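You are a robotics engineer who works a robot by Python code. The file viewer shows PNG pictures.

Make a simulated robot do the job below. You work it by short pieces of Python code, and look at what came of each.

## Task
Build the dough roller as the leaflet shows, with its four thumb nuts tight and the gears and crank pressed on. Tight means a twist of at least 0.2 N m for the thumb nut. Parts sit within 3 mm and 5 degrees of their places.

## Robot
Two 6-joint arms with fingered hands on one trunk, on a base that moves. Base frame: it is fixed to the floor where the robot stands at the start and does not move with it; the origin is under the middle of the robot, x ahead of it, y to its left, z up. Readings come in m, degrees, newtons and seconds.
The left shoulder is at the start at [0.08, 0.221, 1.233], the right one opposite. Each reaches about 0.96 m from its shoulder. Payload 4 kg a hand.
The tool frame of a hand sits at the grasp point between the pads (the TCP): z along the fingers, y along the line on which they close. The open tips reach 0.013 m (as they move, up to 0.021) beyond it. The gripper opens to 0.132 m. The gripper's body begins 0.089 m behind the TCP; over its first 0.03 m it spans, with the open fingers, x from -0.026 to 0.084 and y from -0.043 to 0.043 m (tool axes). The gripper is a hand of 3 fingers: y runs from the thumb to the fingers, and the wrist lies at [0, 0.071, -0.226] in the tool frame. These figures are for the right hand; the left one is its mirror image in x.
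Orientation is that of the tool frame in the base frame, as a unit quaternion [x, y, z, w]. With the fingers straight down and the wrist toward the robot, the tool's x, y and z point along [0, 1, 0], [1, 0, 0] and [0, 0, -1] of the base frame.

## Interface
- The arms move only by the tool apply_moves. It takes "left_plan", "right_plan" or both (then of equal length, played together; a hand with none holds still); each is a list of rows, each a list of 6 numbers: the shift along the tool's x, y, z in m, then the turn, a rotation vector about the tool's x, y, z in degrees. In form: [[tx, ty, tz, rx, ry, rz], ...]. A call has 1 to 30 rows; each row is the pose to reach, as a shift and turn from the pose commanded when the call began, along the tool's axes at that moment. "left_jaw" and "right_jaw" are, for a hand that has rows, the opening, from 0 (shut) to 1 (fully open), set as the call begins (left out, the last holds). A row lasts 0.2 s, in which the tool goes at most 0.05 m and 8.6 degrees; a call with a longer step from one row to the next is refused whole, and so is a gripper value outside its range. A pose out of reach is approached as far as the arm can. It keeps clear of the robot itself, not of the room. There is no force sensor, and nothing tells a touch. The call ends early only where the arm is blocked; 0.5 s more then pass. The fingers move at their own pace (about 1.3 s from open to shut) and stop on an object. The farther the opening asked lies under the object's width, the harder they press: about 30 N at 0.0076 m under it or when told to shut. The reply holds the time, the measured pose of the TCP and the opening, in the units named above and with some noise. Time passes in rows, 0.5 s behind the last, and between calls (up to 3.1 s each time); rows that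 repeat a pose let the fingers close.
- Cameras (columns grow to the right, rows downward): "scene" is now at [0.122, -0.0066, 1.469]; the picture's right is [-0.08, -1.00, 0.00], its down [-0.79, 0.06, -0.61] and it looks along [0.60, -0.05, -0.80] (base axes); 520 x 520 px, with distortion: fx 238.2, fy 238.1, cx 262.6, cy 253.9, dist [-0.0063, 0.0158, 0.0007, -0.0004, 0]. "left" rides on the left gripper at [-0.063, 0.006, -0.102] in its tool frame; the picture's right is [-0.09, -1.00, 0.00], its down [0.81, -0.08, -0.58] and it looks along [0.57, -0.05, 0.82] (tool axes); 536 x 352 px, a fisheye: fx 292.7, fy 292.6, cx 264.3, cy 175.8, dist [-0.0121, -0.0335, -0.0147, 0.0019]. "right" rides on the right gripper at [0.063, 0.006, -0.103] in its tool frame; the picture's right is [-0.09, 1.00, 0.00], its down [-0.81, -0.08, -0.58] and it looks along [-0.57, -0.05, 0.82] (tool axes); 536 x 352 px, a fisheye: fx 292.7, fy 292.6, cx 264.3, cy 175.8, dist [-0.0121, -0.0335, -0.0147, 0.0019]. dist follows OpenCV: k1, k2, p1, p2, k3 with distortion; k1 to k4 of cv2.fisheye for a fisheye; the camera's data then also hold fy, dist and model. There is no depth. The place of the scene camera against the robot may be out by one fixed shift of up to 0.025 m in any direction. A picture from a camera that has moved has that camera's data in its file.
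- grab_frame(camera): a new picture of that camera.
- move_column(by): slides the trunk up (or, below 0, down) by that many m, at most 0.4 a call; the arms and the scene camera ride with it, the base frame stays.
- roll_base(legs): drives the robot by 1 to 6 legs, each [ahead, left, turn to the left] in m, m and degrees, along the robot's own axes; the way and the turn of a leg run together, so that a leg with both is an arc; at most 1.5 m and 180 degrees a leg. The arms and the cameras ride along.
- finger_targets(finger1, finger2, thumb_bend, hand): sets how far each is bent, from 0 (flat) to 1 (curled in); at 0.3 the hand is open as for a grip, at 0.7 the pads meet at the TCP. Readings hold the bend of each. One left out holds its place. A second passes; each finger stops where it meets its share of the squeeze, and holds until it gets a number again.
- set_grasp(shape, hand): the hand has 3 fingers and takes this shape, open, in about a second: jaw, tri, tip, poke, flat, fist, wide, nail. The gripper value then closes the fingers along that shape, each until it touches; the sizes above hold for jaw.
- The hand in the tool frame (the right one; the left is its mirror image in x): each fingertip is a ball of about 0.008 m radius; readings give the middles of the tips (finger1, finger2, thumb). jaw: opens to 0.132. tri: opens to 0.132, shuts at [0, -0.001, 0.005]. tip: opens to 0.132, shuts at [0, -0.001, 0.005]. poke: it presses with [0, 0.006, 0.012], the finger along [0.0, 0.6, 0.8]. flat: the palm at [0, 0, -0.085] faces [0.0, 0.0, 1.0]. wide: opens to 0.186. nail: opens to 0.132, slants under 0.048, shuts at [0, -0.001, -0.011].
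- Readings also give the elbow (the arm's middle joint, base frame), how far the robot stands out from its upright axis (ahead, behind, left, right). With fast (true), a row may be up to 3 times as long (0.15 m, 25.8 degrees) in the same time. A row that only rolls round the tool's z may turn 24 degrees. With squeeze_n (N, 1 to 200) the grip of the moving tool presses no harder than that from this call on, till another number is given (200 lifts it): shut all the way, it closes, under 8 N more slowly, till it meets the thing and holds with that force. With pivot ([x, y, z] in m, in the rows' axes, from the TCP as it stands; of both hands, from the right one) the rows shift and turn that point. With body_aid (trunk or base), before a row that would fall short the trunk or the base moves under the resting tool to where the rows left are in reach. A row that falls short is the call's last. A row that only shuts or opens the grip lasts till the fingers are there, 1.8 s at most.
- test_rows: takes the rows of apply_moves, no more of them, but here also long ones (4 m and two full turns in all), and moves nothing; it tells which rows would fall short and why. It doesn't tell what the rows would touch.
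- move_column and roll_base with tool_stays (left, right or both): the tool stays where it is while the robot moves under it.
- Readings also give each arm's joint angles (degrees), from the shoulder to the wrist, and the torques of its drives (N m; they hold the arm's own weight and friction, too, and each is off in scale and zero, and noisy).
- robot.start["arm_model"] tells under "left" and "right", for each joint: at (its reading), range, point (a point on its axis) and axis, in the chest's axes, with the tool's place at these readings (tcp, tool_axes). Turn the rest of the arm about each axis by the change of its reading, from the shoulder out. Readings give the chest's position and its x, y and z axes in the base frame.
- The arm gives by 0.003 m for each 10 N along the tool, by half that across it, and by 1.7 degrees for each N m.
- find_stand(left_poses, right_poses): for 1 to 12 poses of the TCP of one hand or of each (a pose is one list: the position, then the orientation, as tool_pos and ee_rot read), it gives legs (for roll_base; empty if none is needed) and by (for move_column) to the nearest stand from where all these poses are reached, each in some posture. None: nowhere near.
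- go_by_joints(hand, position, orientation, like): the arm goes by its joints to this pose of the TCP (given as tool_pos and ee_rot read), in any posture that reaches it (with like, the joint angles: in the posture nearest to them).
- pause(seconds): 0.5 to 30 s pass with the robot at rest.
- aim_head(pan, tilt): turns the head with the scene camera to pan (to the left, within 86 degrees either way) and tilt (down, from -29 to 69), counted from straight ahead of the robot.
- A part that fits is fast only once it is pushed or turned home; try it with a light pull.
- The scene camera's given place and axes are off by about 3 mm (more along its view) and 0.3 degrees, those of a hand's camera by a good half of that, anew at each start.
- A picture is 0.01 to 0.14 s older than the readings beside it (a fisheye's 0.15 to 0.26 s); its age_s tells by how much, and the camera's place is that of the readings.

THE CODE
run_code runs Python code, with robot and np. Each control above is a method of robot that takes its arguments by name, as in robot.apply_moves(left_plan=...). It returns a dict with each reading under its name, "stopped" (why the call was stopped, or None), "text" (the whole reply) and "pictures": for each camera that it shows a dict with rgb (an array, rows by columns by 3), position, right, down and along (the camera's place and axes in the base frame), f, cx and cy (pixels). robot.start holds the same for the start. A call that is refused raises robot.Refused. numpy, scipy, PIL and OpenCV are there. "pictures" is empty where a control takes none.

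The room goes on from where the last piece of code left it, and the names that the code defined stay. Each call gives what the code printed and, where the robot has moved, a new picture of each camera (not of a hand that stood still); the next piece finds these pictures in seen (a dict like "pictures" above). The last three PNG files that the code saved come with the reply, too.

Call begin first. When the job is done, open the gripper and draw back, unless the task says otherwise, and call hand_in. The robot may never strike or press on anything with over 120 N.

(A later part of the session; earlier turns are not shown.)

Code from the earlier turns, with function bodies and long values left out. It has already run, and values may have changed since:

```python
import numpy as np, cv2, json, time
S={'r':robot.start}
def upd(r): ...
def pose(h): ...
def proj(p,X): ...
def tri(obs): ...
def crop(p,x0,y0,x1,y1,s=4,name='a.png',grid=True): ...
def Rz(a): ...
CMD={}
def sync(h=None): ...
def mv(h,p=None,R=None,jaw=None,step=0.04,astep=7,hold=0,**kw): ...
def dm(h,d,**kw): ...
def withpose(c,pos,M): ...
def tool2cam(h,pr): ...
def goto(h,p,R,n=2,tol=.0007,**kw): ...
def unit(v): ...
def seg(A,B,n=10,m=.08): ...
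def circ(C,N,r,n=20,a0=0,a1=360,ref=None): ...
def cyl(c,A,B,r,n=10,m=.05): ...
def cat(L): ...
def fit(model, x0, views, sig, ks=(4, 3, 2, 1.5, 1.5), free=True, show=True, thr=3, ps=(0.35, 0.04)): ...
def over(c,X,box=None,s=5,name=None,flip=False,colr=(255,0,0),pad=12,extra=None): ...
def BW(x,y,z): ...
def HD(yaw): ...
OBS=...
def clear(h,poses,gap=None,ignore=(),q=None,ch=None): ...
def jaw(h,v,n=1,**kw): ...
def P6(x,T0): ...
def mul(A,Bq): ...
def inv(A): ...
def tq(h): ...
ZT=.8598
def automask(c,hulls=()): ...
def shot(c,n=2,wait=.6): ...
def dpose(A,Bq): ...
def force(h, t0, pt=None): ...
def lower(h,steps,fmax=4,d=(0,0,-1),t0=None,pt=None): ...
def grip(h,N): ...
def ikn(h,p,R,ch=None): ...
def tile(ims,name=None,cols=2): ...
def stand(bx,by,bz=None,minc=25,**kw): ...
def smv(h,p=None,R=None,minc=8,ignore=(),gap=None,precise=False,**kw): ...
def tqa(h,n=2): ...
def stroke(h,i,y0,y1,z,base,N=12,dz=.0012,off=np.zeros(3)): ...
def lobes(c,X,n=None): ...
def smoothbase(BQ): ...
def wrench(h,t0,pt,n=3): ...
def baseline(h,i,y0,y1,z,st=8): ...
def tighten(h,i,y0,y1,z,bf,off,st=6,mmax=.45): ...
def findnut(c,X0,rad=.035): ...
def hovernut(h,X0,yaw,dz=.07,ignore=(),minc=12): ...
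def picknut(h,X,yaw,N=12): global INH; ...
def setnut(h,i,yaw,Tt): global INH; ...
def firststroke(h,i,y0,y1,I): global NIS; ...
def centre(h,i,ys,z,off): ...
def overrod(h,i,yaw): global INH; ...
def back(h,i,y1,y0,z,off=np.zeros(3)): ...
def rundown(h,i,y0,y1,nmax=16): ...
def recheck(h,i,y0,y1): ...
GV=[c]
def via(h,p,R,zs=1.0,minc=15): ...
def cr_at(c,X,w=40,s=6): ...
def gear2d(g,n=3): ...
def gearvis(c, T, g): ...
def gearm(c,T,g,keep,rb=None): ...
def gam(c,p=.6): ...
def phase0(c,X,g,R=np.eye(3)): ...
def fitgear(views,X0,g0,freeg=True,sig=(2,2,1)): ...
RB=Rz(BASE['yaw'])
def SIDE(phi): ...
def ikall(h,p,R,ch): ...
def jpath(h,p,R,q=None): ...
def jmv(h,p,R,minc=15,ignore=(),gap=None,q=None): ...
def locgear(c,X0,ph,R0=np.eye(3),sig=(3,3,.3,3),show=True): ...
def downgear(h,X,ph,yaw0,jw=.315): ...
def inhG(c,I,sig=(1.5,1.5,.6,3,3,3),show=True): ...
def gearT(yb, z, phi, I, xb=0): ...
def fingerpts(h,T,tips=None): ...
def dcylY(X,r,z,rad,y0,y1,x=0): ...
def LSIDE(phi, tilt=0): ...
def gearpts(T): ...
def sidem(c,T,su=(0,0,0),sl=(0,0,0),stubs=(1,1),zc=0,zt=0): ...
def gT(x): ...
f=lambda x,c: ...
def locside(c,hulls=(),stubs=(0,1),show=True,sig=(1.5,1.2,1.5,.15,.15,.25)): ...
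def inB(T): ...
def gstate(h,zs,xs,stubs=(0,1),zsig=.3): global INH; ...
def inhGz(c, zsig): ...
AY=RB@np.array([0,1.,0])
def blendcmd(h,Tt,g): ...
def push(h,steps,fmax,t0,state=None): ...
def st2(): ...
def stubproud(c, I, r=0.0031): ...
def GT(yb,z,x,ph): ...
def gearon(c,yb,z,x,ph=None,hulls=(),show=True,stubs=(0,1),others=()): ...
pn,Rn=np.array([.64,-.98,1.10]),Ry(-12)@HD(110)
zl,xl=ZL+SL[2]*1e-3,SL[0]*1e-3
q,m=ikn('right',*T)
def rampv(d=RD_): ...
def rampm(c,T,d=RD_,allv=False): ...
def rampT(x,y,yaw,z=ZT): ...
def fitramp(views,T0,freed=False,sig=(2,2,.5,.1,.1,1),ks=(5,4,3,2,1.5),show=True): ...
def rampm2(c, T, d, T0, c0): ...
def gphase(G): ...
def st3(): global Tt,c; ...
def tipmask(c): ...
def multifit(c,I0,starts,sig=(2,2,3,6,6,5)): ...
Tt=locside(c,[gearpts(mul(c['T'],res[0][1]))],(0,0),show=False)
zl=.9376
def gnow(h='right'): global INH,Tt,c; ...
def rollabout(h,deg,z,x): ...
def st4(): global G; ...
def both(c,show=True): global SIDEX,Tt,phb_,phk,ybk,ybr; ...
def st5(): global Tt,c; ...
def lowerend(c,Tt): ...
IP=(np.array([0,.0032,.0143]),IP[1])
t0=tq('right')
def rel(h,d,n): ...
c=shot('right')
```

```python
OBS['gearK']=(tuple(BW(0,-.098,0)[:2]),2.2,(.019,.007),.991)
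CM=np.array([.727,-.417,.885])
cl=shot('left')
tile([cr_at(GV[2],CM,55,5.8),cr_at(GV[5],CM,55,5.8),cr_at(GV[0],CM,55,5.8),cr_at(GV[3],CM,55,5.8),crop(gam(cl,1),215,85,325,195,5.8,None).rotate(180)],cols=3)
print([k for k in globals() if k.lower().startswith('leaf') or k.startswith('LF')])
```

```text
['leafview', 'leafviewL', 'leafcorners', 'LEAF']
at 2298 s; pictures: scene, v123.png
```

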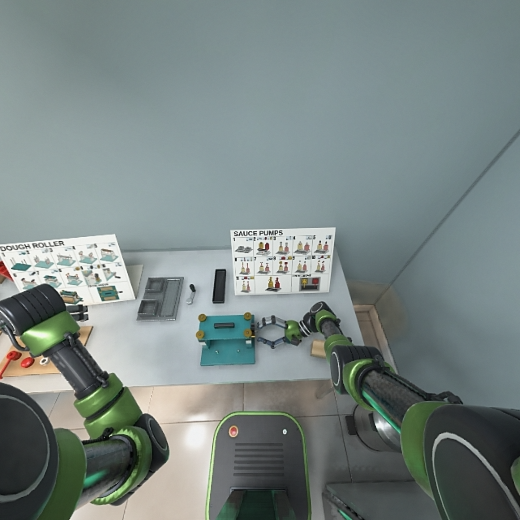

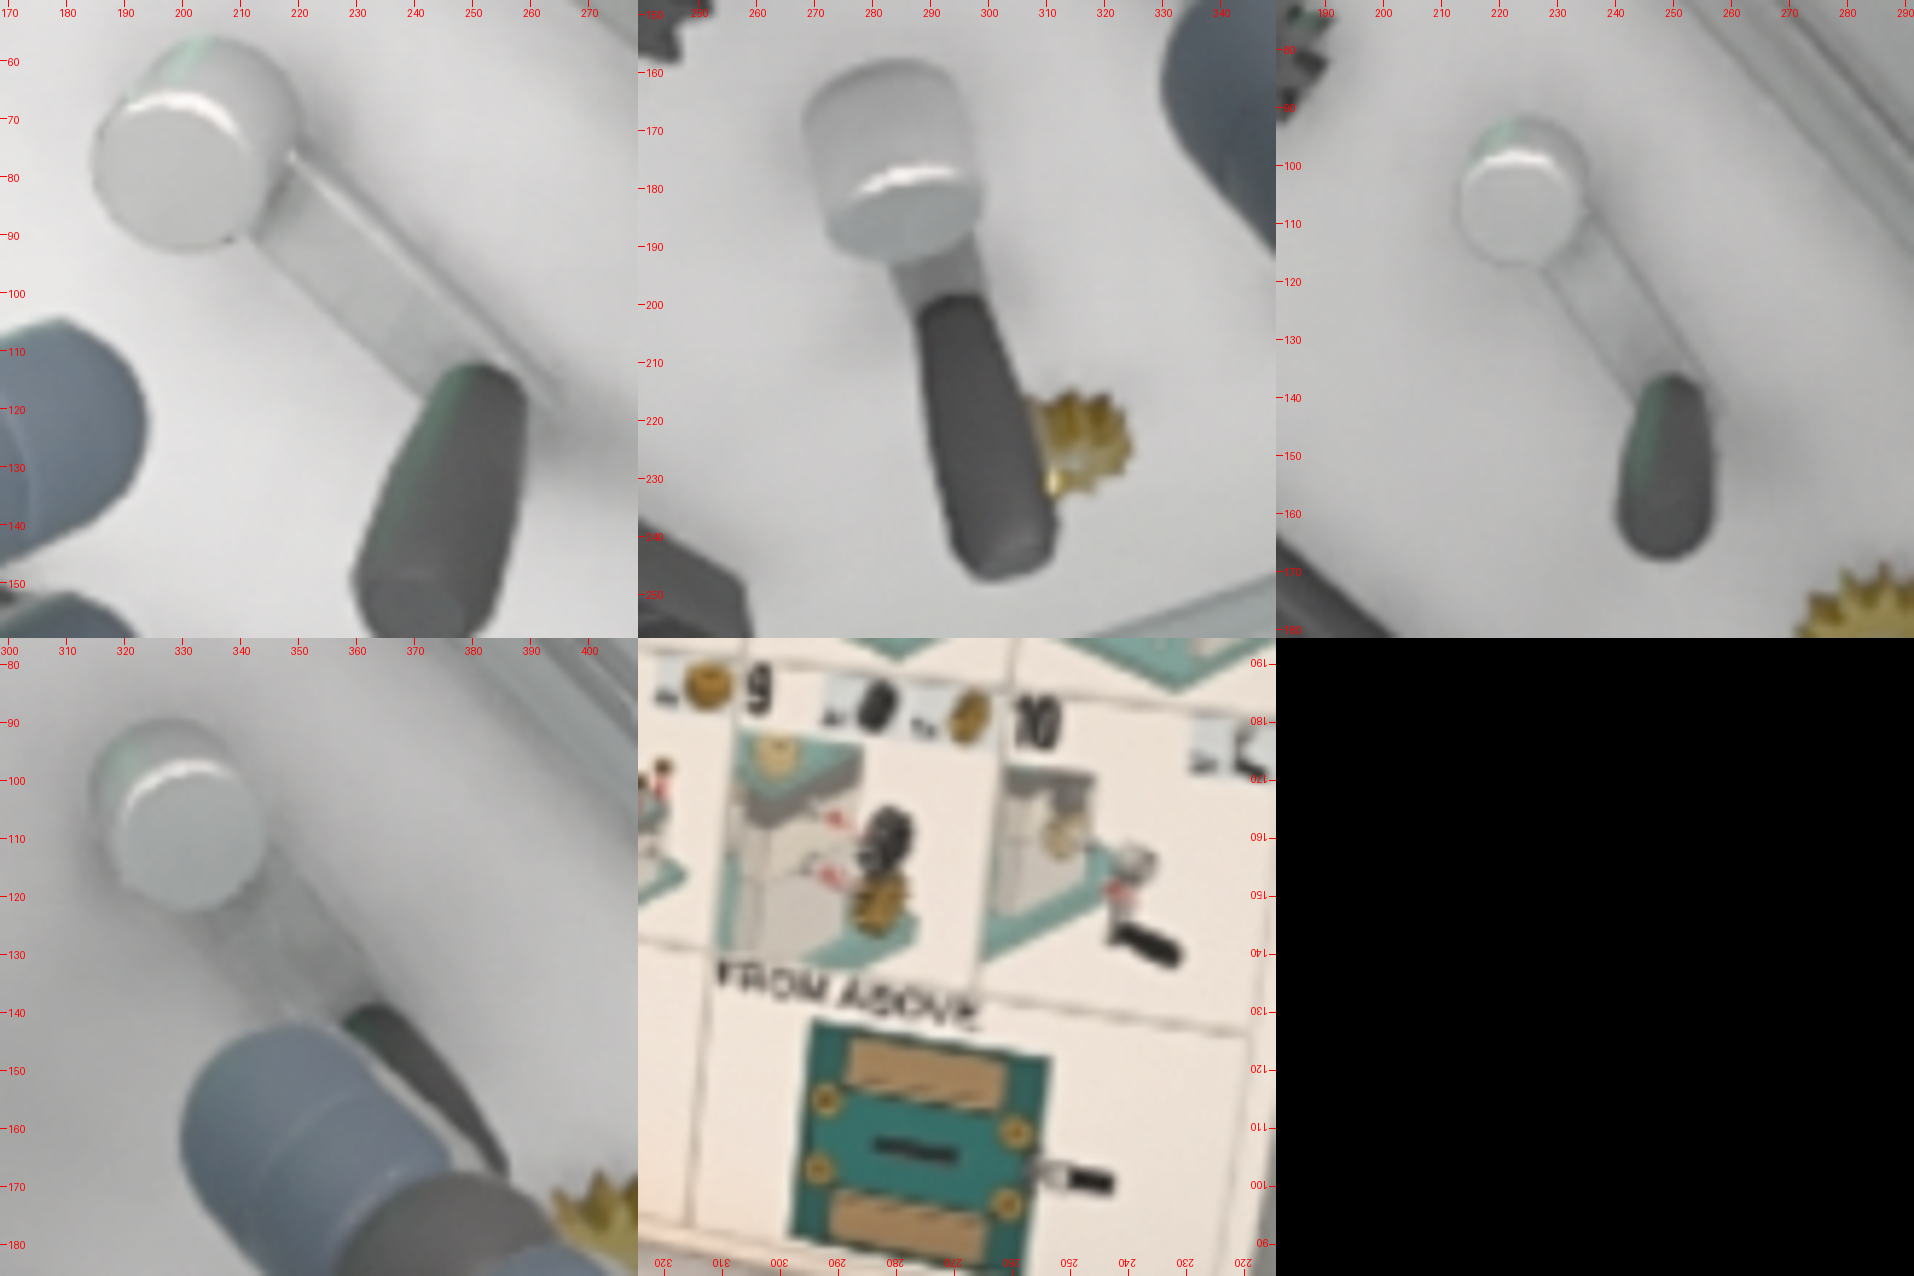

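```python
A,e=tri([(GV[2],198.5,79),(GV[5],286,185),(GV[0],223.5,107),(GV[3],332,110)]); print('hub top',A,e)
B,e=tri([(GV[2],239,155),(GV[5],302.5,243),(GV[0],248.5,161),(GV[1],196,27)]); print('handle top',B,e)
C,e=tri([(GV[2],251,119),(GV[5],294,203),(GV[0],250,141),(GV[3],364,144)]); print('handle foot',C,e)
zc=unit(B-C); xc=C-A; xc=unit(xc-zc*(xc@zc)); RC=np.stack([xc,np.cross(zc,xc),zc],1); print(RC,RC.T@(B-A),RC.T@(C-A))
CP=dict(rh=.012,Lh=.019,za=.006,wa=.007,La=.052,zh=.038,r0=.0055,r1=.0078)
def crankm(c,T,d,arm=True,hub=True):
    O,R=T; Wd=lambda *p:O+R@np.array(p); z=R[:,2]; L=[]
    if hub:
        v=c['position']-O
        L+=[circ(Wd(0,0,-.0007),z,d['rh']-.0005,20,-80,80,ref=-v),cyl(c,Wd(0,0,-.002),Wd(0,0,-d['Lh']+.001),d['rh'],8),circ(Wd(0,0,-d['Lh']+.0007),z,d['rh']-.0004,16,-70,70,ref=v)]
    if arm:
        for s in (1,-1): L.append(seg(Wd(.016,s*d['wa'],-d['za']),Wd(d['La']-.012,s*d['wa'],-d['za']),8))
    # handle: a cone from its foot to its widest
    H0,H1=Wd(d['La'],0,-d['za']+.002),Wd(d['La'],0,d['zh']-.012)
    a=cyl(c,H0,H1,d['r0'],10); b=cyl(c,H0,H1,d['r1'],10); t=np.tile(np.linspace(.05,.95,10),2)[:,None]; L.append((a[0]*(1-t)+b[0]*t,a[1]))
    v=c['position']-H0; L+=[circ(Wd(d['La'],0,-d['za']),z,d['r0']-.0002,8,-60,60,ref=v),circ(Wd(d['La'],0,d['zh']-.0005),z,.0062,8,-60,60,ref=-v)]
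    return cat(L)
vs=[GV[2],GV[5],GV[0],GV[3]]
for v in vs: automask(v)
ks_=list(CP); D=lambda x:{k:CP[k]+x[6+i]*1e-3 for i,k in enumerate(ks_)}
f=lambda x,c: crankm(c,P6(x,(A,RC)),D(x))
x=fit(f,[0]*14,vs,(1,1,1,4,4,2,1,2,3,1,2,3,1,1),ks=(5,4,3,2,1.5),thr=2); TC=P6(x,(A,RC)); CP=D(x); print(TC,TC[0][2]-ZT,CP,'tilt',np.degrees(np.arccos(TC[1][2,2])))
tile([over(v,f(x,v)[0],None,6) for v in fit.views],cols=4)
```

```text
hub top [ 0.7002 -0.4156  0.8793] [array([0.3, 0.9]), array([ 0.2, -0.2]), array([-0.6,  0.2]), array([ 0.2, -0.9])]
handle top [ 0.7548 -0.4244  0.9121] [array([ 1.6, -0.7]), array([ 0.6, -0.3]), array([-0.5,  0.8]), array([-1.8, -0.2])]
handle foot [ 0.7539 -0.4233  0.8689] [array([-0.1,  0.5]), array([ 0.4, -0.4]), array([-0.2, -0.2]), array([0. , 0.2])]
[[ 0.9889  0.1468  0.0216]
 [-0.1463  0.9889 -0.0262]
 [-0.0252  0.0227  0.9994]] [ 0.0545 -0.      0.0341] [ 0.0545  0.     -0.0091]
fit [-0.1706 -0.5211  0.8606 -0.7156 -1.3827 -0.003   0.0388  2.257   7.4973  0.8449  3.6972 -2.9095  1.6154  2.0247] 
 sd [0.2764 0.2665 0.4413 0.4072 0.3804 0.1857 0.087  0.3103 0.4622 0.126  0.2477 0.3902 0.1536 0.1767] med px 0.23 n 377/416
(array([ 0.7   , -0.4161,  0.8802]), array([[ 0.9892,  0.1464, -0.0025],
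       [-0.1465,  0.9891, -0.0137],
       [ 0.0005,  0.0139,  0.9999]])) 0.02039283684922133 {'rh': np.float64(0.012038837542161764), 'Lh': np.float64(0.021257026008354923), 'za': np.float64(0.013497267196195118), 'wa': np.float64(0.00784491991485876), 'La': np.float64(0.055697160543637415), 'zh': np.float64(0.035090509954164795), 'r0': np.float64(0.007115397055489684), 'r1': np.float64(0.009824727385783424)} tilt 0.7986300276082963
at 2298 s; pictures: v124.png
```

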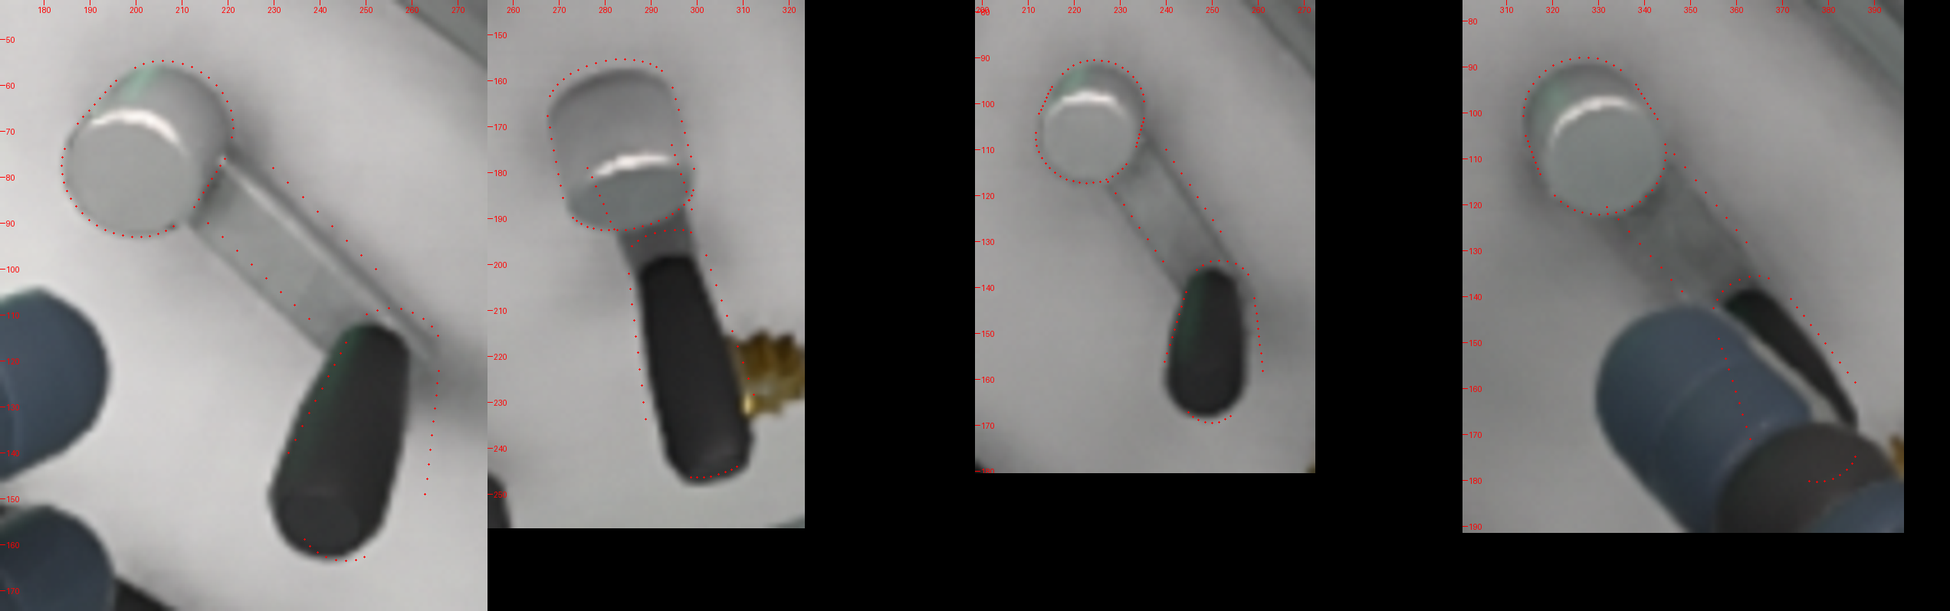

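```python
CP=dict(rh=.012,Lh=.0192,za=.011,wa=.007,La=.0545,zh=.033,r0=.0055,r1=.0076)
T0=(np.array([.7001,-.416,.8795]),Rz(-8.3))
f=lambda x,c: crankm(c,P6(x,T0),D(x))
x=fit(f,[0]*14,vs,(1,1,1,2,2,1,.5,1,2,.5,1,2,.5,.5),ks=(2,1.5,1.2,1.2),thr=2); TC=P6(x,T0); CP=D(x); print(TC,TC[0][2]-ZT,CP,'tilt',np.degrees(np.arccos(TC[1][2,2])))
tile([over(v,f(x,v)[0],None,6) for v in fit.views],cols=4)
```

```text
fit [-0.1843 -0.091   0.5636  0.6151 -0.4493 -0.0167  0.1652  1.6086  2.2759  0.6185  0.7343 -1.7838  1.4521  1.7024] 
 sd [0.2823 0.276  0.4461 0.5335 0.5057 0.1968 0.092  0.3173 0.5167 0.1278 0.2648 0.6385 0.1657 0.1929] med px 0.22 n 366/416
(array([ 0.6999, -0.4161,  0.8801]), array([[ 0.9895,  0.1446, -0.0078],
       [-0.1447,  0.9894, -0.0107],
       [ 0.0062,  0.0118,  0.9999]])) 0.02026363696402733 {'rh': np.float64(0.012165220088711704), 'Lh': np.float64(0.020808596639961378), 'za': np.float64(0.013275911807581987), 'wa': np.float64(0.0076185482586543975), 'La': np.float64(0.05523425372701746), 'zh': np.float64(0.031216190774180322), 'r0': np.float64(0.006952148059277786), 'r1': np.float64(0.009302430407237437)} tilt 0.7616980239751108
at 2298 s; pictures: v125.png
```

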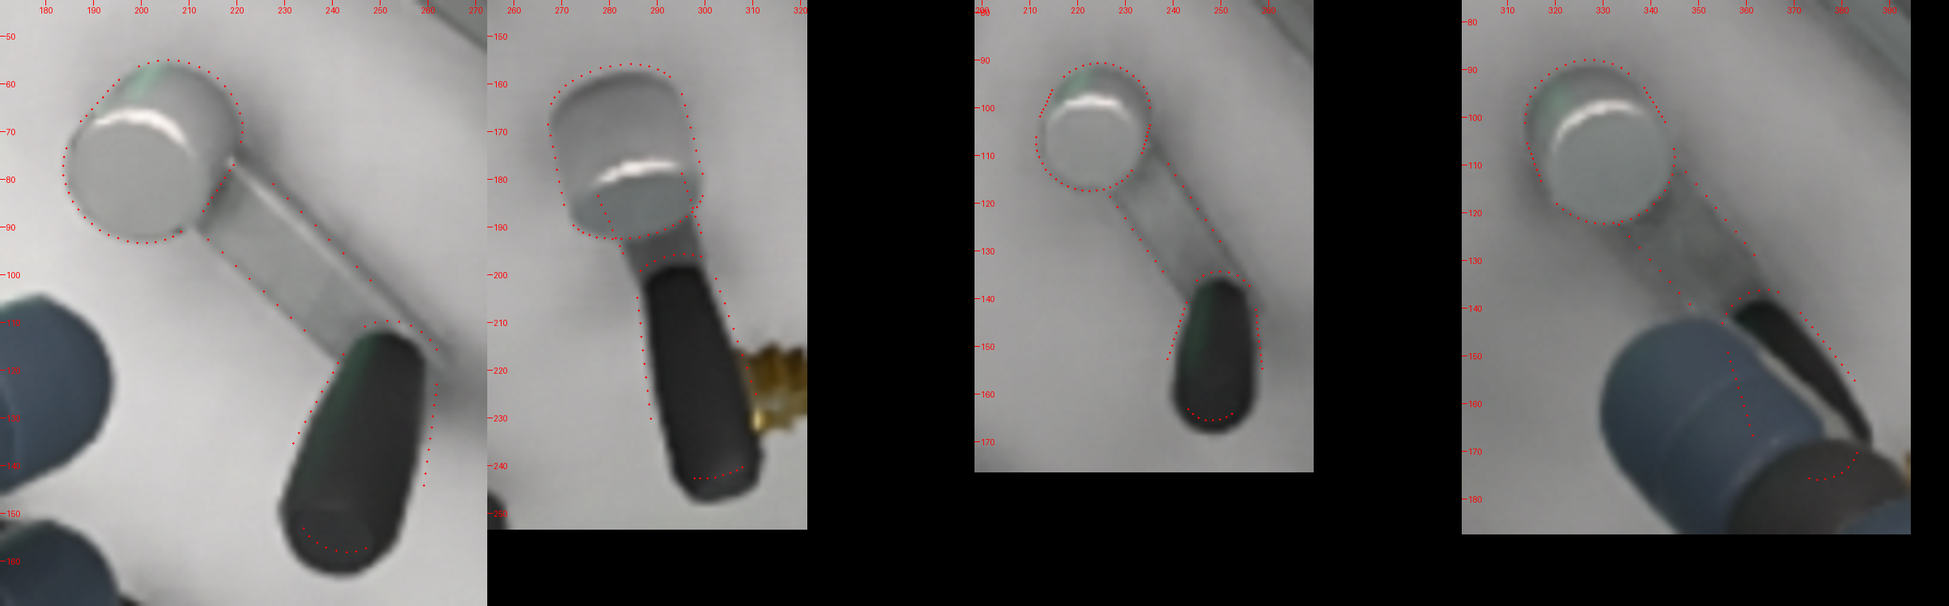

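```python
CP['zh']=.0325
IC=(np.array([0,.002,.0005]),np.diag([1.,-1,-1]))
for phi in (42,46,51): print(phi,[(yb,round(ikn('right',*gearT(yb,zl,phi,IC,xl))[1]),clear('right',[gearT(yb,zl,phi,IC,xl)],.022,ignore=('roller',))[0]) for yb in (-.125,-.148)])
smv('right',CMD['right'][0]-AY*.012,minc=3); smv('right',CMD['right'][0]+[0,0,.035],minc=5)
smv('right',CMD['right'][0]-AY*.04+[0,0,.02],SIDE(70),minc=8)
q,m=ikn('right',pn,Rn); jmv('right',pn,Rn,q=q)
stand(.11,-.15,1.575)
smv('right',[.70,-.416,1.02],HD(128),minc=15); jaw('right',.3)
smv('right',[.70,-.416,.945],HD(128),minc=12)
def loccrank(c,T0,sig=(2,2,.4,.4,.4,2),ks=(3,2,1.5,1.2),show=True,mask=True):
    if mask: automask(c)
    f=lambda x,c: crankm(c,P6(x,T0),CP); x=fit(f,[0]*6,[c],sig,ks=ks,free=False,show=show,thr=2); loccrank.im=over(c,f(x,c)[0],None,5,pad=20); return P6(x,T0)
c=shot('right'); TC=loccrank(c,(TC[0],Rz(-8.3))); print(TC); tile([loccrank.im])
```

```text
42 [(-0.125, -1, (7, 'gearK')), (-0.148, -1, (8, 'ramp2'))]
46 [(-0.125, 22, (7, 'gearK')), (-0.148, 20, (8, 'ramp2'))]
51 [(-0.125, 22, (7, 'gearK')), (-0.148, 21, (8, 'ramp2'))]
Traceback (most recent call last):
  File "code231", line 4, in <module>
    smv('right',CMD['right'][0]-AY*.012,minc=3); smv('right',CMD['right'][0]+[0,0,.035],minc=5)
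                                                 ~~~^^^^^^^^^^^^^^^^^^^^^^^^^^^^^^^^^^^^^^^^^^^
  File "code118", line 6, in smv
    if c[0][0]<minc: raise Exception('too close %s'%c)
                     ^^^^^^^^^^^^^^^^^^^^^^^^^^^^^^^^^
Exception: too close [(3, 'roller'), (13, 'ramp2'), (19, 'gearK')]
at 2298 s; pictures: scene, right
```

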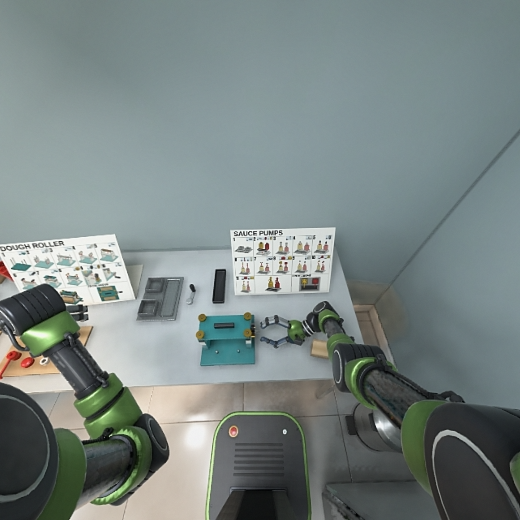

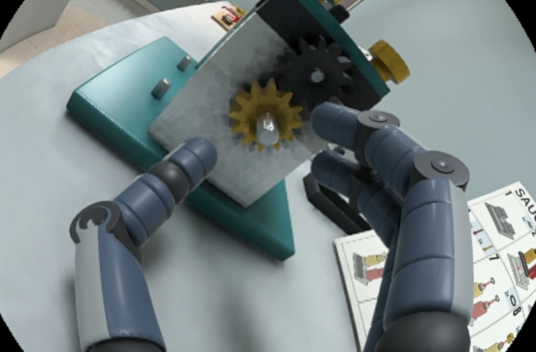

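```python
OBS['roller']=(tuple(BW(0,0,0)[:2]),2.2,(.016,.092),.954); OBS['roller2']=(tuple(BW(0,0,0)[:2]),2.2,(.016,.092),.988); OBS['stub']=(tuple(BW(0,-.113,0)[:2]),2.2,(.005,.011),.943)
smv('right',CMD['right'][0]+[0,0,.035]-AY*.005,minc=4)
smv('right',CMD['right'][0]-AY*.04+[0,0,.02],SIDE(70),minc=8)
q,m=ikn('right',pn,Rn); jmv('right',pn,Rn,q=q)
stand(.11,-.15,1.575)
smv('right',[.70,-.416,1.02],HD(130),minc=15); jaw('right',.3)
smv('right',[.70,-.416,.945],HD(130),minc=12)
def loccrank(c,T0,sig=(2,2,.4,.4,.4,2),ks=(3,2,1.5,1.2),show=True,mask=True):
    if mask: automask(c)
    f=lambda x,c: crankm(c,P6(x,T0),CP); x=fit(f,[0]*6,[c],sig,ks=ks,free=False,show=show,thr=2); loccrank.im=over(c,f(x,c)[0],None,5,pad=20); return P6(x,T0)
c=shot('right'); TC=loccrank(c,(TC[0],Rz(-8.3))); print(TC); tile([loccrank.im])
```

```text
ride [(176, 'pumpR'), (74, 'nut1')]
base [0.1055, -0.1451, 0.0] [0.1087, -0.1496, 1.5738] [1.0, 0.0029, -0.0017] [0.553, 0.29, 0.586, 0.33]
fit [-0.2782 -0.6035 -0.1791  0.2051 -0.1588  0.6726] 
 sd [0.1938 0.1714 0.3768 0.359  0.3788 0.3855] med px 0.29 n 63/104
(array([ 0.6996, -0.4167,  0.8799]), array([[ 0.9911,  0.1327, -0.0028],
       [-0.1327,  0.9911, -0.0036],
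       [ 0.0022,  0.0039,  1.    ]]))
at 2311 s; pictures: scene, right, left, v126.png
```

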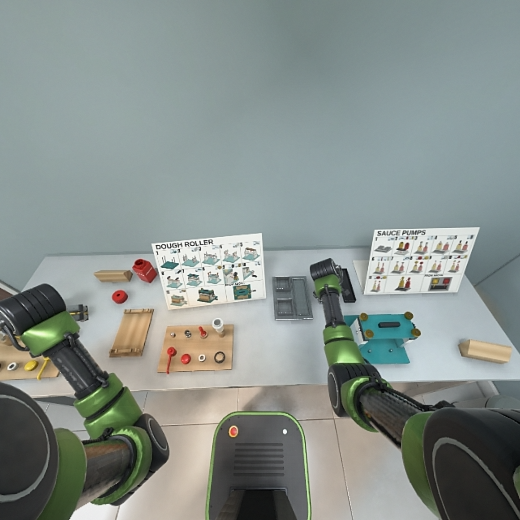

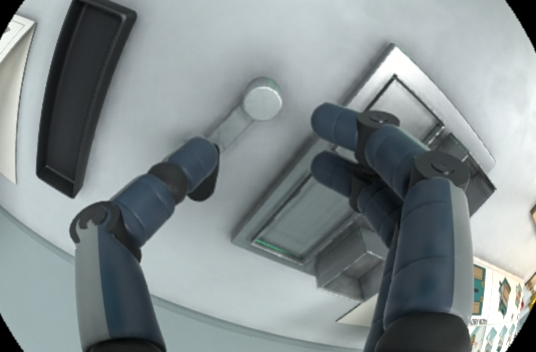

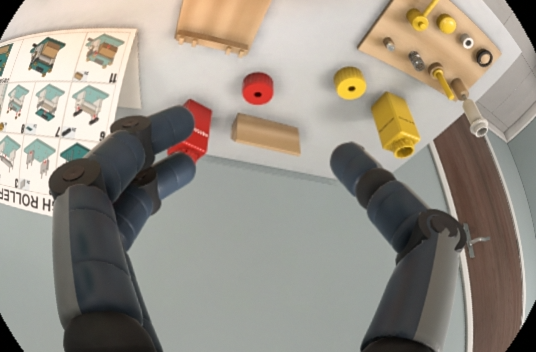

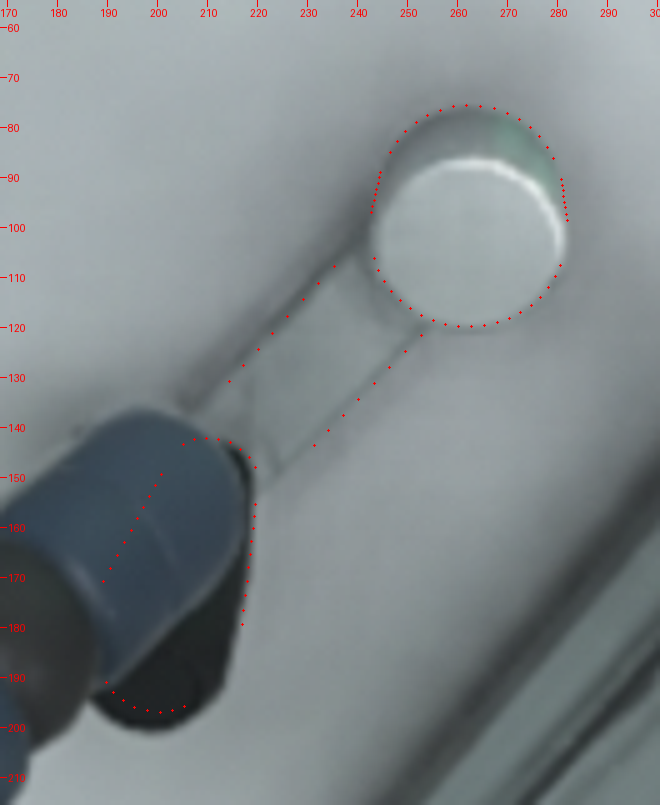

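```python
R=HD(-7.9+51+90); CN=np.array([0,.0018,-.0008]); p=TC[0]-R@CN
print(clear('right',[(p,R)],ignore=('crankhub',)))
goto('right',p+[0,0,.018],R,step=.015)
c=shot('right'); TC=loccrank(c,(TC[0],Rz(-7.9)),sig=(2,2,.3,.01,.01,1)); CMD['right']=c['T']; p=TC[0]-R@CN; p[2]=ZT+.0192
mv('right',p+[0,0,.004],R,step=.007); lower('right',[.002,.002],fmax=2.5)
c=shot('right'); automask(c); T0=(TC[0],Rz(np.degrees(np.arctan2(TC[1][1,0],TC[1][0,0])))); CPo=dict(CP); CPo['zh']=.0345
D=lambda x:{k:CPo[k]+x[6+i]*1e-3 for i,k in enumerate(CPo)}
f=lambda x,c: crankm(c,P6(x,T0),D(x)); x=fit(f,[0]*14,[c],(1,1,.3,.01,.01,1,.3,.5,.5,.3,.4,1.5,.4,.4),ks=(4,3,2,1.5),thr=2,free=False); im=over(c,f(x,c)[0],None,5,pad=20)
TC=P6(x,T0); CP=D(x); print(np.round(c['T'][1].T@(TC[0]-c['T'][0])*1e3,1),CP); tile([im])
```

```text
[(6, 'table'), (10, 'standR'), (14, 'crank')]
fit [-0.4051  0.5282 -0.207   0.     -0.0001 -0.2242] 
 sd [0.1567 0.1275 0.2709 0.01   0.01   0.1856] med px 0.29 n 70/104
z 0.8810 err [0.5 0.2 1.2] F [-0.1  0.4 -0.4] [-0.14 -0.03 -0.03]
z 0.8790 err [ 1.   0.4 -0.2] F [ 0.1 -0.3 -1.2] [-0.03 -0.01  0.03]
fit [ 0.9268 -0.4658  0.1037 -0.     -0.0001 -0.0084 -0.2267  0.2704 -0.1838 -0.2167  0.2098  0.9231  0.2182  0.4286] 
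 sd [0.1657 0.1314 0.2836 0.01   0.01   0.1966 0.0732 0.3687 0.3445 0.1652 0.3118 0.291  0.1643 0.1637] med px 0.22 n 92/104
[ 0.4  1.5 -0.5] {'rh': np.float64(0.011938555688388454), 'Lh': np.float64(0.021078987217068045), 'za': np.float64(0.013092073961518685), 'wa': np.float64(0.007401879120933809), 'La': np.float64(0.05544405136881032), 'zh': np.float64(0.03542309435758081), 'r0': np.float64(0.007170377068463422), 'r1': np.float64(0.00973107753043201)}
at 2318 s; pictures: scene, right, v127.png
```

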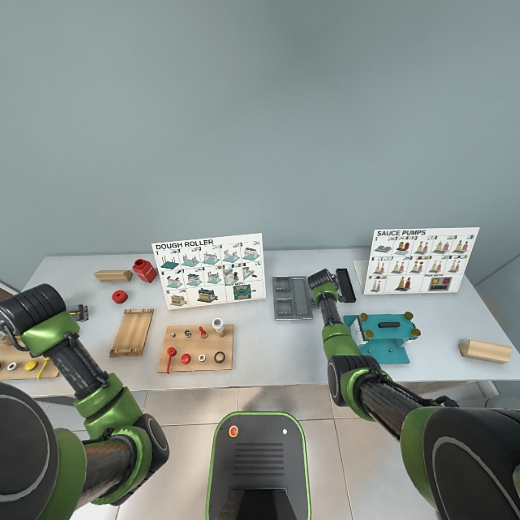

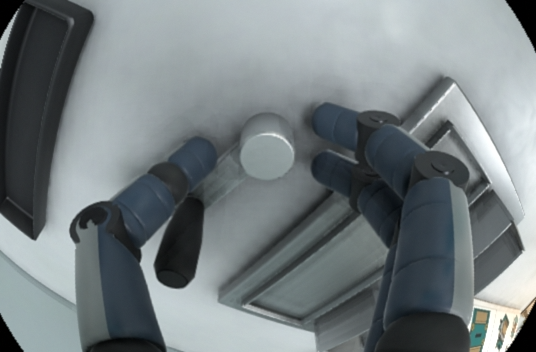

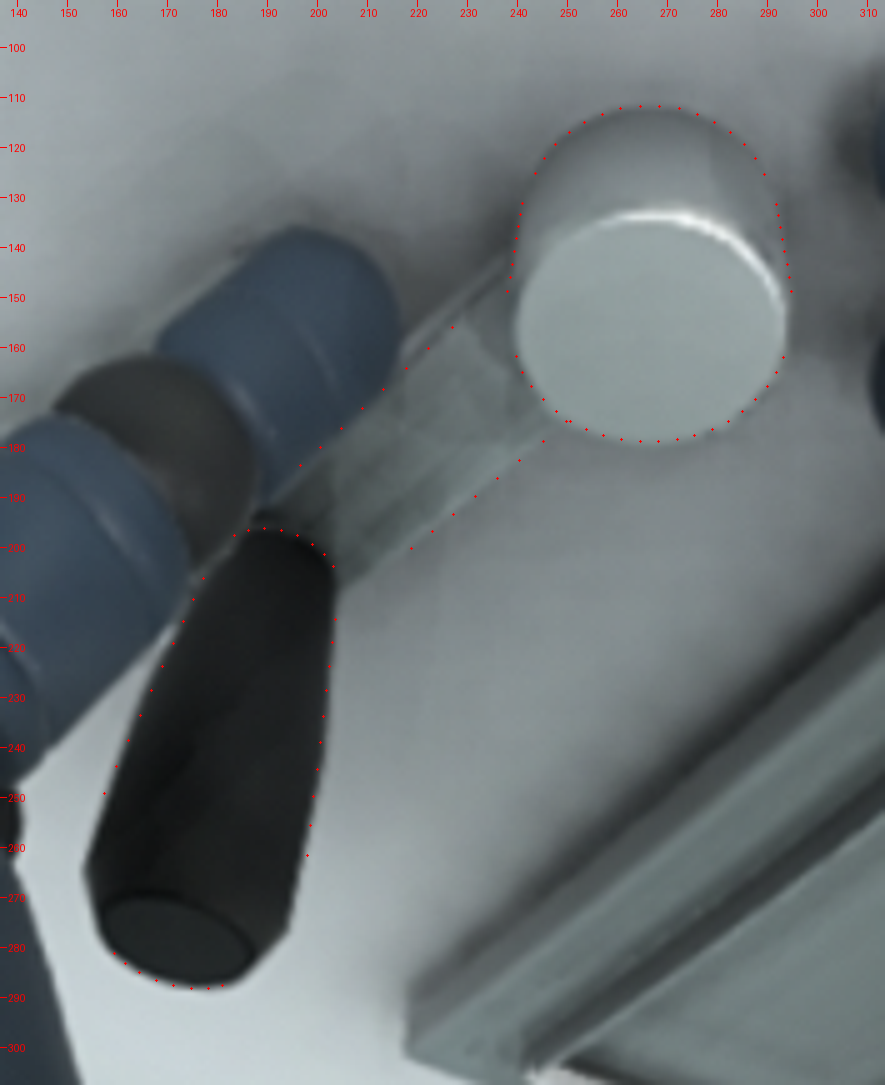

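```python
import time, inspect
c=shot('right'); s=shot('scene')
tile([crop(c,0,0,536,352,2,None),crop(s,0,0,520,520,2,None)])
print(S['r']['right_fingertips'],S['r']['right_finger_gap'],pose('right'))
print(mul(inv(c['T']),TC))
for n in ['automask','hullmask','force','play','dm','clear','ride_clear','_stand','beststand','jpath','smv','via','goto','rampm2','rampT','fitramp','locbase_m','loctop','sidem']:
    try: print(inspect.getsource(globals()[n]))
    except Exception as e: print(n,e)
```

```text
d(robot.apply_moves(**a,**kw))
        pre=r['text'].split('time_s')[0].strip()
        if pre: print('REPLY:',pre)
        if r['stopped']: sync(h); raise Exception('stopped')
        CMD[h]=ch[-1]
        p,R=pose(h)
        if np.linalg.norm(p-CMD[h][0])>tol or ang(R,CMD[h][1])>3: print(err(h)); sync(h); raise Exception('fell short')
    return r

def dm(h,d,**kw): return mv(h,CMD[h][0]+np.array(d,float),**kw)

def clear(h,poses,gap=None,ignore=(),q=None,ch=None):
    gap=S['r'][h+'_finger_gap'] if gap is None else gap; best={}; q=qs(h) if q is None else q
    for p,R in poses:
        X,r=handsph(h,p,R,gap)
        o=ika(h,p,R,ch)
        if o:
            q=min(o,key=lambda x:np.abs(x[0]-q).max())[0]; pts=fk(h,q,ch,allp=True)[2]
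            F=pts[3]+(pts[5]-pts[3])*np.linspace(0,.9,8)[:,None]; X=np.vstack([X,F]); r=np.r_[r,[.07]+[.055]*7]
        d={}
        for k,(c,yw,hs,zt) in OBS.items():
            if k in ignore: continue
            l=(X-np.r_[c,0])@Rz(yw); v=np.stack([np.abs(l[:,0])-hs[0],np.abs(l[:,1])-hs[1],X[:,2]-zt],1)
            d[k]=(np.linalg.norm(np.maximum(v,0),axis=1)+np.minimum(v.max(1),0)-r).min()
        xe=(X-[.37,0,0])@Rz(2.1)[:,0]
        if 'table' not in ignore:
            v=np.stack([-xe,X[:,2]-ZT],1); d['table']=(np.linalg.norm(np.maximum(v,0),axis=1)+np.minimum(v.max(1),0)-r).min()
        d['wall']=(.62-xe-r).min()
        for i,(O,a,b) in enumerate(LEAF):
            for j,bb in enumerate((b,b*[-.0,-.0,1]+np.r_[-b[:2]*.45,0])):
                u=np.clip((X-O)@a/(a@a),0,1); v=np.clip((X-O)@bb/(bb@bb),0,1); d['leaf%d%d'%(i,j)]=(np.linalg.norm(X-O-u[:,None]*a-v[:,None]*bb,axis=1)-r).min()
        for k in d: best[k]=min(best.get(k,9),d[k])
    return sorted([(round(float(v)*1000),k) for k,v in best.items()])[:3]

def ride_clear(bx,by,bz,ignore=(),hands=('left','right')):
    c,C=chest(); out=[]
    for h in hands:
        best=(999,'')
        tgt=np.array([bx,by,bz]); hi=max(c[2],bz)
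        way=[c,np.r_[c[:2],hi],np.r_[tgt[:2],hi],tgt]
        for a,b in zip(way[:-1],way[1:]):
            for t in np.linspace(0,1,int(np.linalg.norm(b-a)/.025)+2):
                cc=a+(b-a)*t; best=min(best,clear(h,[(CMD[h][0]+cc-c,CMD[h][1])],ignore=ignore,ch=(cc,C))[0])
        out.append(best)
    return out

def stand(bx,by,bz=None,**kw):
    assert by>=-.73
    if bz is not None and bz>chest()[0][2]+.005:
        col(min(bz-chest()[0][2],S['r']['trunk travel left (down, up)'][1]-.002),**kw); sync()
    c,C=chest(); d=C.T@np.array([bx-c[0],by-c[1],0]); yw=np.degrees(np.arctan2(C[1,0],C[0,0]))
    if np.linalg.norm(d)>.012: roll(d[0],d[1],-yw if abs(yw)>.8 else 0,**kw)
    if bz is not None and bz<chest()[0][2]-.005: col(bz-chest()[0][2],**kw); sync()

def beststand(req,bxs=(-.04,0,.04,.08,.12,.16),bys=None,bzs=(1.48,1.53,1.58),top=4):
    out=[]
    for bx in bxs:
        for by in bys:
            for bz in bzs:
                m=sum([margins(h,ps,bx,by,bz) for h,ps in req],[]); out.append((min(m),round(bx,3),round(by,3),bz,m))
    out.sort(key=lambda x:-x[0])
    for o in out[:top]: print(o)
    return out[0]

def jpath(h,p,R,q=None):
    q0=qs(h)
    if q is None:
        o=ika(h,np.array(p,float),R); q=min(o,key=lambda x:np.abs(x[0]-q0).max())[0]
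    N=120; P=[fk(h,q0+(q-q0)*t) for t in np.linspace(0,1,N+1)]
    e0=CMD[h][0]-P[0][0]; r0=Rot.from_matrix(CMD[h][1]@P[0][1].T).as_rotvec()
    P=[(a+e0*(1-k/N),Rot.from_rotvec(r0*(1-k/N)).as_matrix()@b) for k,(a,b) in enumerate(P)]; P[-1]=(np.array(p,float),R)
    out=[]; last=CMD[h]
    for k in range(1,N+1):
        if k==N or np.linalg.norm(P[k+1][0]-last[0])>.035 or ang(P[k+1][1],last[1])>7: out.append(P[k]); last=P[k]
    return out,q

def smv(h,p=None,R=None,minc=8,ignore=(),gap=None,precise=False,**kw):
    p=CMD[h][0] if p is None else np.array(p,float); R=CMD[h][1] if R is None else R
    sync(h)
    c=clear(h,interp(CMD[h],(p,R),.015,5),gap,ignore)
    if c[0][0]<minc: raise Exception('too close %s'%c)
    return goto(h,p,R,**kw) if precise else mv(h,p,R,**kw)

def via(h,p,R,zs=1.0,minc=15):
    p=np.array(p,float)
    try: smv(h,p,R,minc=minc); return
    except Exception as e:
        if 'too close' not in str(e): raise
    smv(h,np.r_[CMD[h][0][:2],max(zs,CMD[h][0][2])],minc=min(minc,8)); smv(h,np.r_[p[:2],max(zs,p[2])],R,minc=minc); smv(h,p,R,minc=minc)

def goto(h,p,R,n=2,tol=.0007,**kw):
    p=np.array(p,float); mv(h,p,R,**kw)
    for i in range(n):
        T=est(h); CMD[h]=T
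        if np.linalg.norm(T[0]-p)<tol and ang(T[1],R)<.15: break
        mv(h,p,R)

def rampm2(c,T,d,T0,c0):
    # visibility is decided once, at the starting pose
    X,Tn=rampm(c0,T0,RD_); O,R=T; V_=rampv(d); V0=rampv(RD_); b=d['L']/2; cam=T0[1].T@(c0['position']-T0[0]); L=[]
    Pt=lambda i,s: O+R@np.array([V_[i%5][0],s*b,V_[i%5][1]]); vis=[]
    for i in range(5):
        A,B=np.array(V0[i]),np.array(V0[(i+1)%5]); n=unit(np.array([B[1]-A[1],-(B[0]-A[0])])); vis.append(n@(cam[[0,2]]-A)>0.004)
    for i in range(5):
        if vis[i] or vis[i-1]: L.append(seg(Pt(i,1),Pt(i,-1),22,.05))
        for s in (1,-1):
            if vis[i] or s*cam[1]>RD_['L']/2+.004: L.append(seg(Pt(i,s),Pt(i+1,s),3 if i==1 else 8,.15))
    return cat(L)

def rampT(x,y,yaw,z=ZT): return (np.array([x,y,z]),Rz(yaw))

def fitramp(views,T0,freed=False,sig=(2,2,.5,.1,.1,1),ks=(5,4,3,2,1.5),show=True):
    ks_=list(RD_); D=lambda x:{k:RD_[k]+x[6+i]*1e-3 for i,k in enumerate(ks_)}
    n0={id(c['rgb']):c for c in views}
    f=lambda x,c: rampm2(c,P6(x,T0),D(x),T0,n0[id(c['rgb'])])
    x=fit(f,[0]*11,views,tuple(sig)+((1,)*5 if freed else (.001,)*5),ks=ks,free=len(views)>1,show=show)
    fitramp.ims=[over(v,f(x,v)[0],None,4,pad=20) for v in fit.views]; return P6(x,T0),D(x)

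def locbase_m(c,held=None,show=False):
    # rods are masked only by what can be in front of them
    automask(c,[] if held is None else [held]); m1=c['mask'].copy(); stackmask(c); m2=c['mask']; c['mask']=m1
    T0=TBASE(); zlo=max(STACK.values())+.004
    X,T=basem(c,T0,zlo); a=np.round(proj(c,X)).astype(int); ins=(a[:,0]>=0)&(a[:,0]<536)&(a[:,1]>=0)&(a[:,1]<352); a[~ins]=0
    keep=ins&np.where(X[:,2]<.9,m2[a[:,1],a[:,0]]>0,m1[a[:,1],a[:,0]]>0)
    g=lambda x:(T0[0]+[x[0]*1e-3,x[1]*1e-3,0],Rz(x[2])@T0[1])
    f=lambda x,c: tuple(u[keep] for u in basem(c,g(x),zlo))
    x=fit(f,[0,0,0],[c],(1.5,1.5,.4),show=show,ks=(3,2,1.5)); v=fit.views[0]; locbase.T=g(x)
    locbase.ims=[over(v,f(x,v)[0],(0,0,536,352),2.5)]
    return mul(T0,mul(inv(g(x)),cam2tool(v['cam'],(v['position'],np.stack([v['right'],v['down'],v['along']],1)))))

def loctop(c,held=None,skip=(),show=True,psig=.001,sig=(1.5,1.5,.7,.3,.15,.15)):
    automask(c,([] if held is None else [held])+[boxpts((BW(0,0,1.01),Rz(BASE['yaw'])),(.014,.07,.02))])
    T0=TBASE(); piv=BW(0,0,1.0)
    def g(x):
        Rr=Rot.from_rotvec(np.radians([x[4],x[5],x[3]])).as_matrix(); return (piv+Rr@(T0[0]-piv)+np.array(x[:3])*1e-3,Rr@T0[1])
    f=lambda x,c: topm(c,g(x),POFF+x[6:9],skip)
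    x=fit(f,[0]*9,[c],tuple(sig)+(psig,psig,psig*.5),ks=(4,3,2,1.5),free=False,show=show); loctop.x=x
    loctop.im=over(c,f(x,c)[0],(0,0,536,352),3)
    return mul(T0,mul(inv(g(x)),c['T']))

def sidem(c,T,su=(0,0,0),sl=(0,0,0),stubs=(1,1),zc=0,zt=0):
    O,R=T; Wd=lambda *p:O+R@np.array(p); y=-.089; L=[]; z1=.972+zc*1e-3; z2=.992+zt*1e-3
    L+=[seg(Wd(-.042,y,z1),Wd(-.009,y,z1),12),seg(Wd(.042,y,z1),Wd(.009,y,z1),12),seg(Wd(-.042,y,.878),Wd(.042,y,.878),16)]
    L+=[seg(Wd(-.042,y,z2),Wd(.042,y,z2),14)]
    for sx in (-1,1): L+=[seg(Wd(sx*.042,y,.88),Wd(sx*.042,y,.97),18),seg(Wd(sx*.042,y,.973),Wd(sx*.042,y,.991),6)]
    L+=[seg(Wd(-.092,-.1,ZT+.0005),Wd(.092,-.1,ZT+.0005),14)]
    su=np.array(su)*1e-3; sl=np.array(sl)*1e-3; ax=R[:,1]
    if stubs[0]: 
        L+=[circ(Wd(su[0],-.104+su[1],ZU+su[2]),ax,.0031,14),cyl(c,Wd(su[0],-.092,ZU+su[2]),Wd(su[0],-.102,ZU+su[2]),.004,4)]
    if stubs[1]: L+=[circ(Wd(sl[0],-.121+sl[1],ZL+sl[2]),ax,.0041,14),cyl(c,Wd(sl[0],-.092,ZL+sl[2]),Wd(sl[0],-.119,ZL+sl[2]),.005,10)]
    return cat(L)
at 2320 s; pictures: scene, v128.png
```

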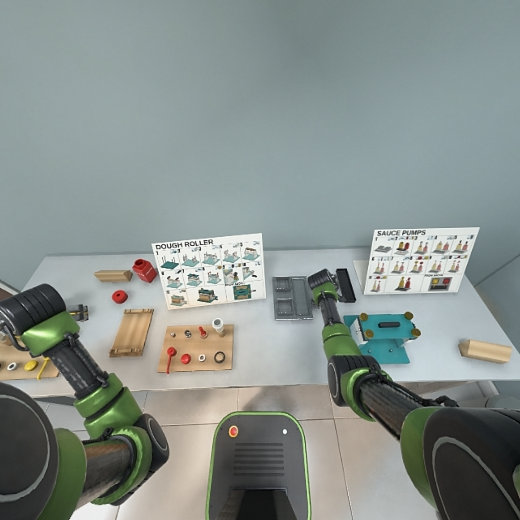

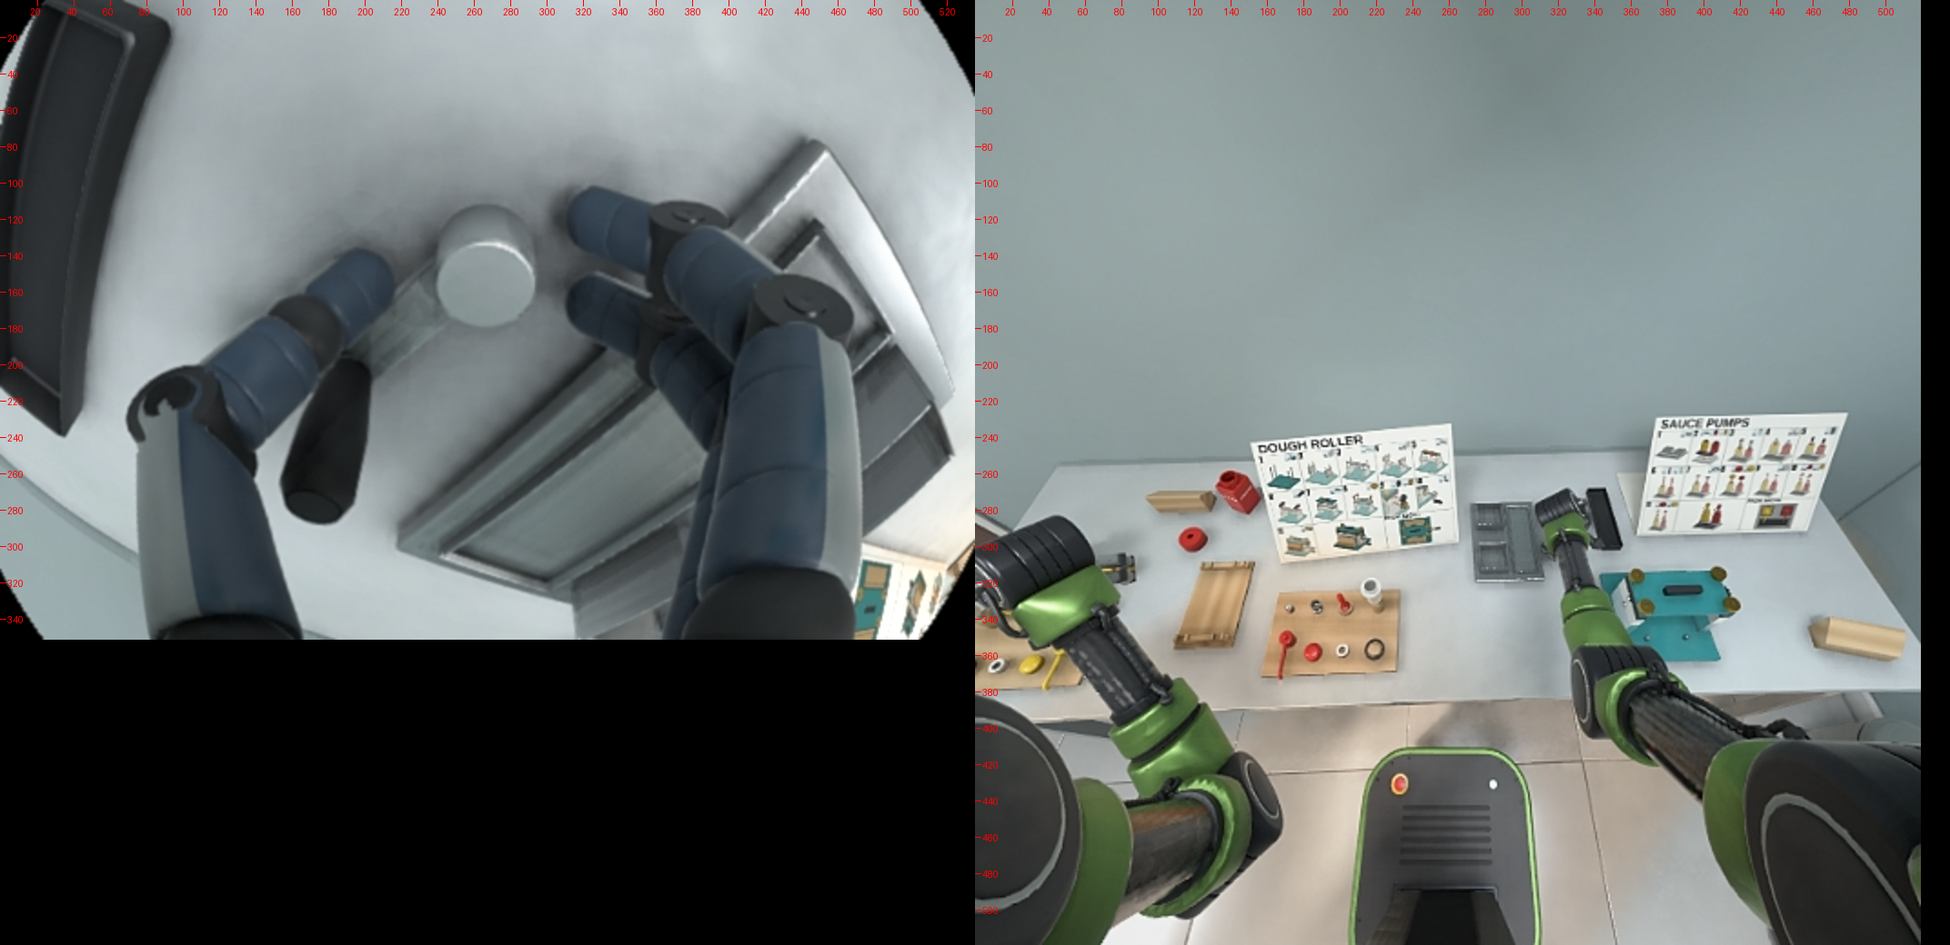

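```python
t0=tq('right'); grip('right',20); print(force('right',t0))
c=shot('right'); T1=loccrank(c,TC,sig=(2,2,1,2,2,3)); I1=mul(inv(c['T']),T1); print(I1, dpose(T1,TC) if True else '')
tile([crop(c,100,60,420,320,3,None),loccrank.im])
```

```text
gap 0.014 [[0.012, 0.0159, 0.0049], [-0.012, 0.0159, 0.0061], [-0.0002, -0.0145, 0.0038]]
[ 0.1803 -0.3772 -0.2078  0.0049  0.036  -0.0097]
fit [-0.9634  1.2497  0.4715 -0.6185 -0.0632  0.1743] 
 sd [0.3396 0.3199 0.59   0.8175 0.7045 0.4942] med px 0.24 n 37/104
(array([ 0.0003,  0.0025, -0.0009]), array([[-0.63  , -0.7765, -0.0037],
       [-0.7765,  0.63  ,  0.0073],
       [-0.0034,  0.0075, -1.    ]])) (array([-0.96,  1.25,  0.47]), array([-0.62, -0.06,  0.17]))
at 2322 s; pictures: scene, right, v129.png
```

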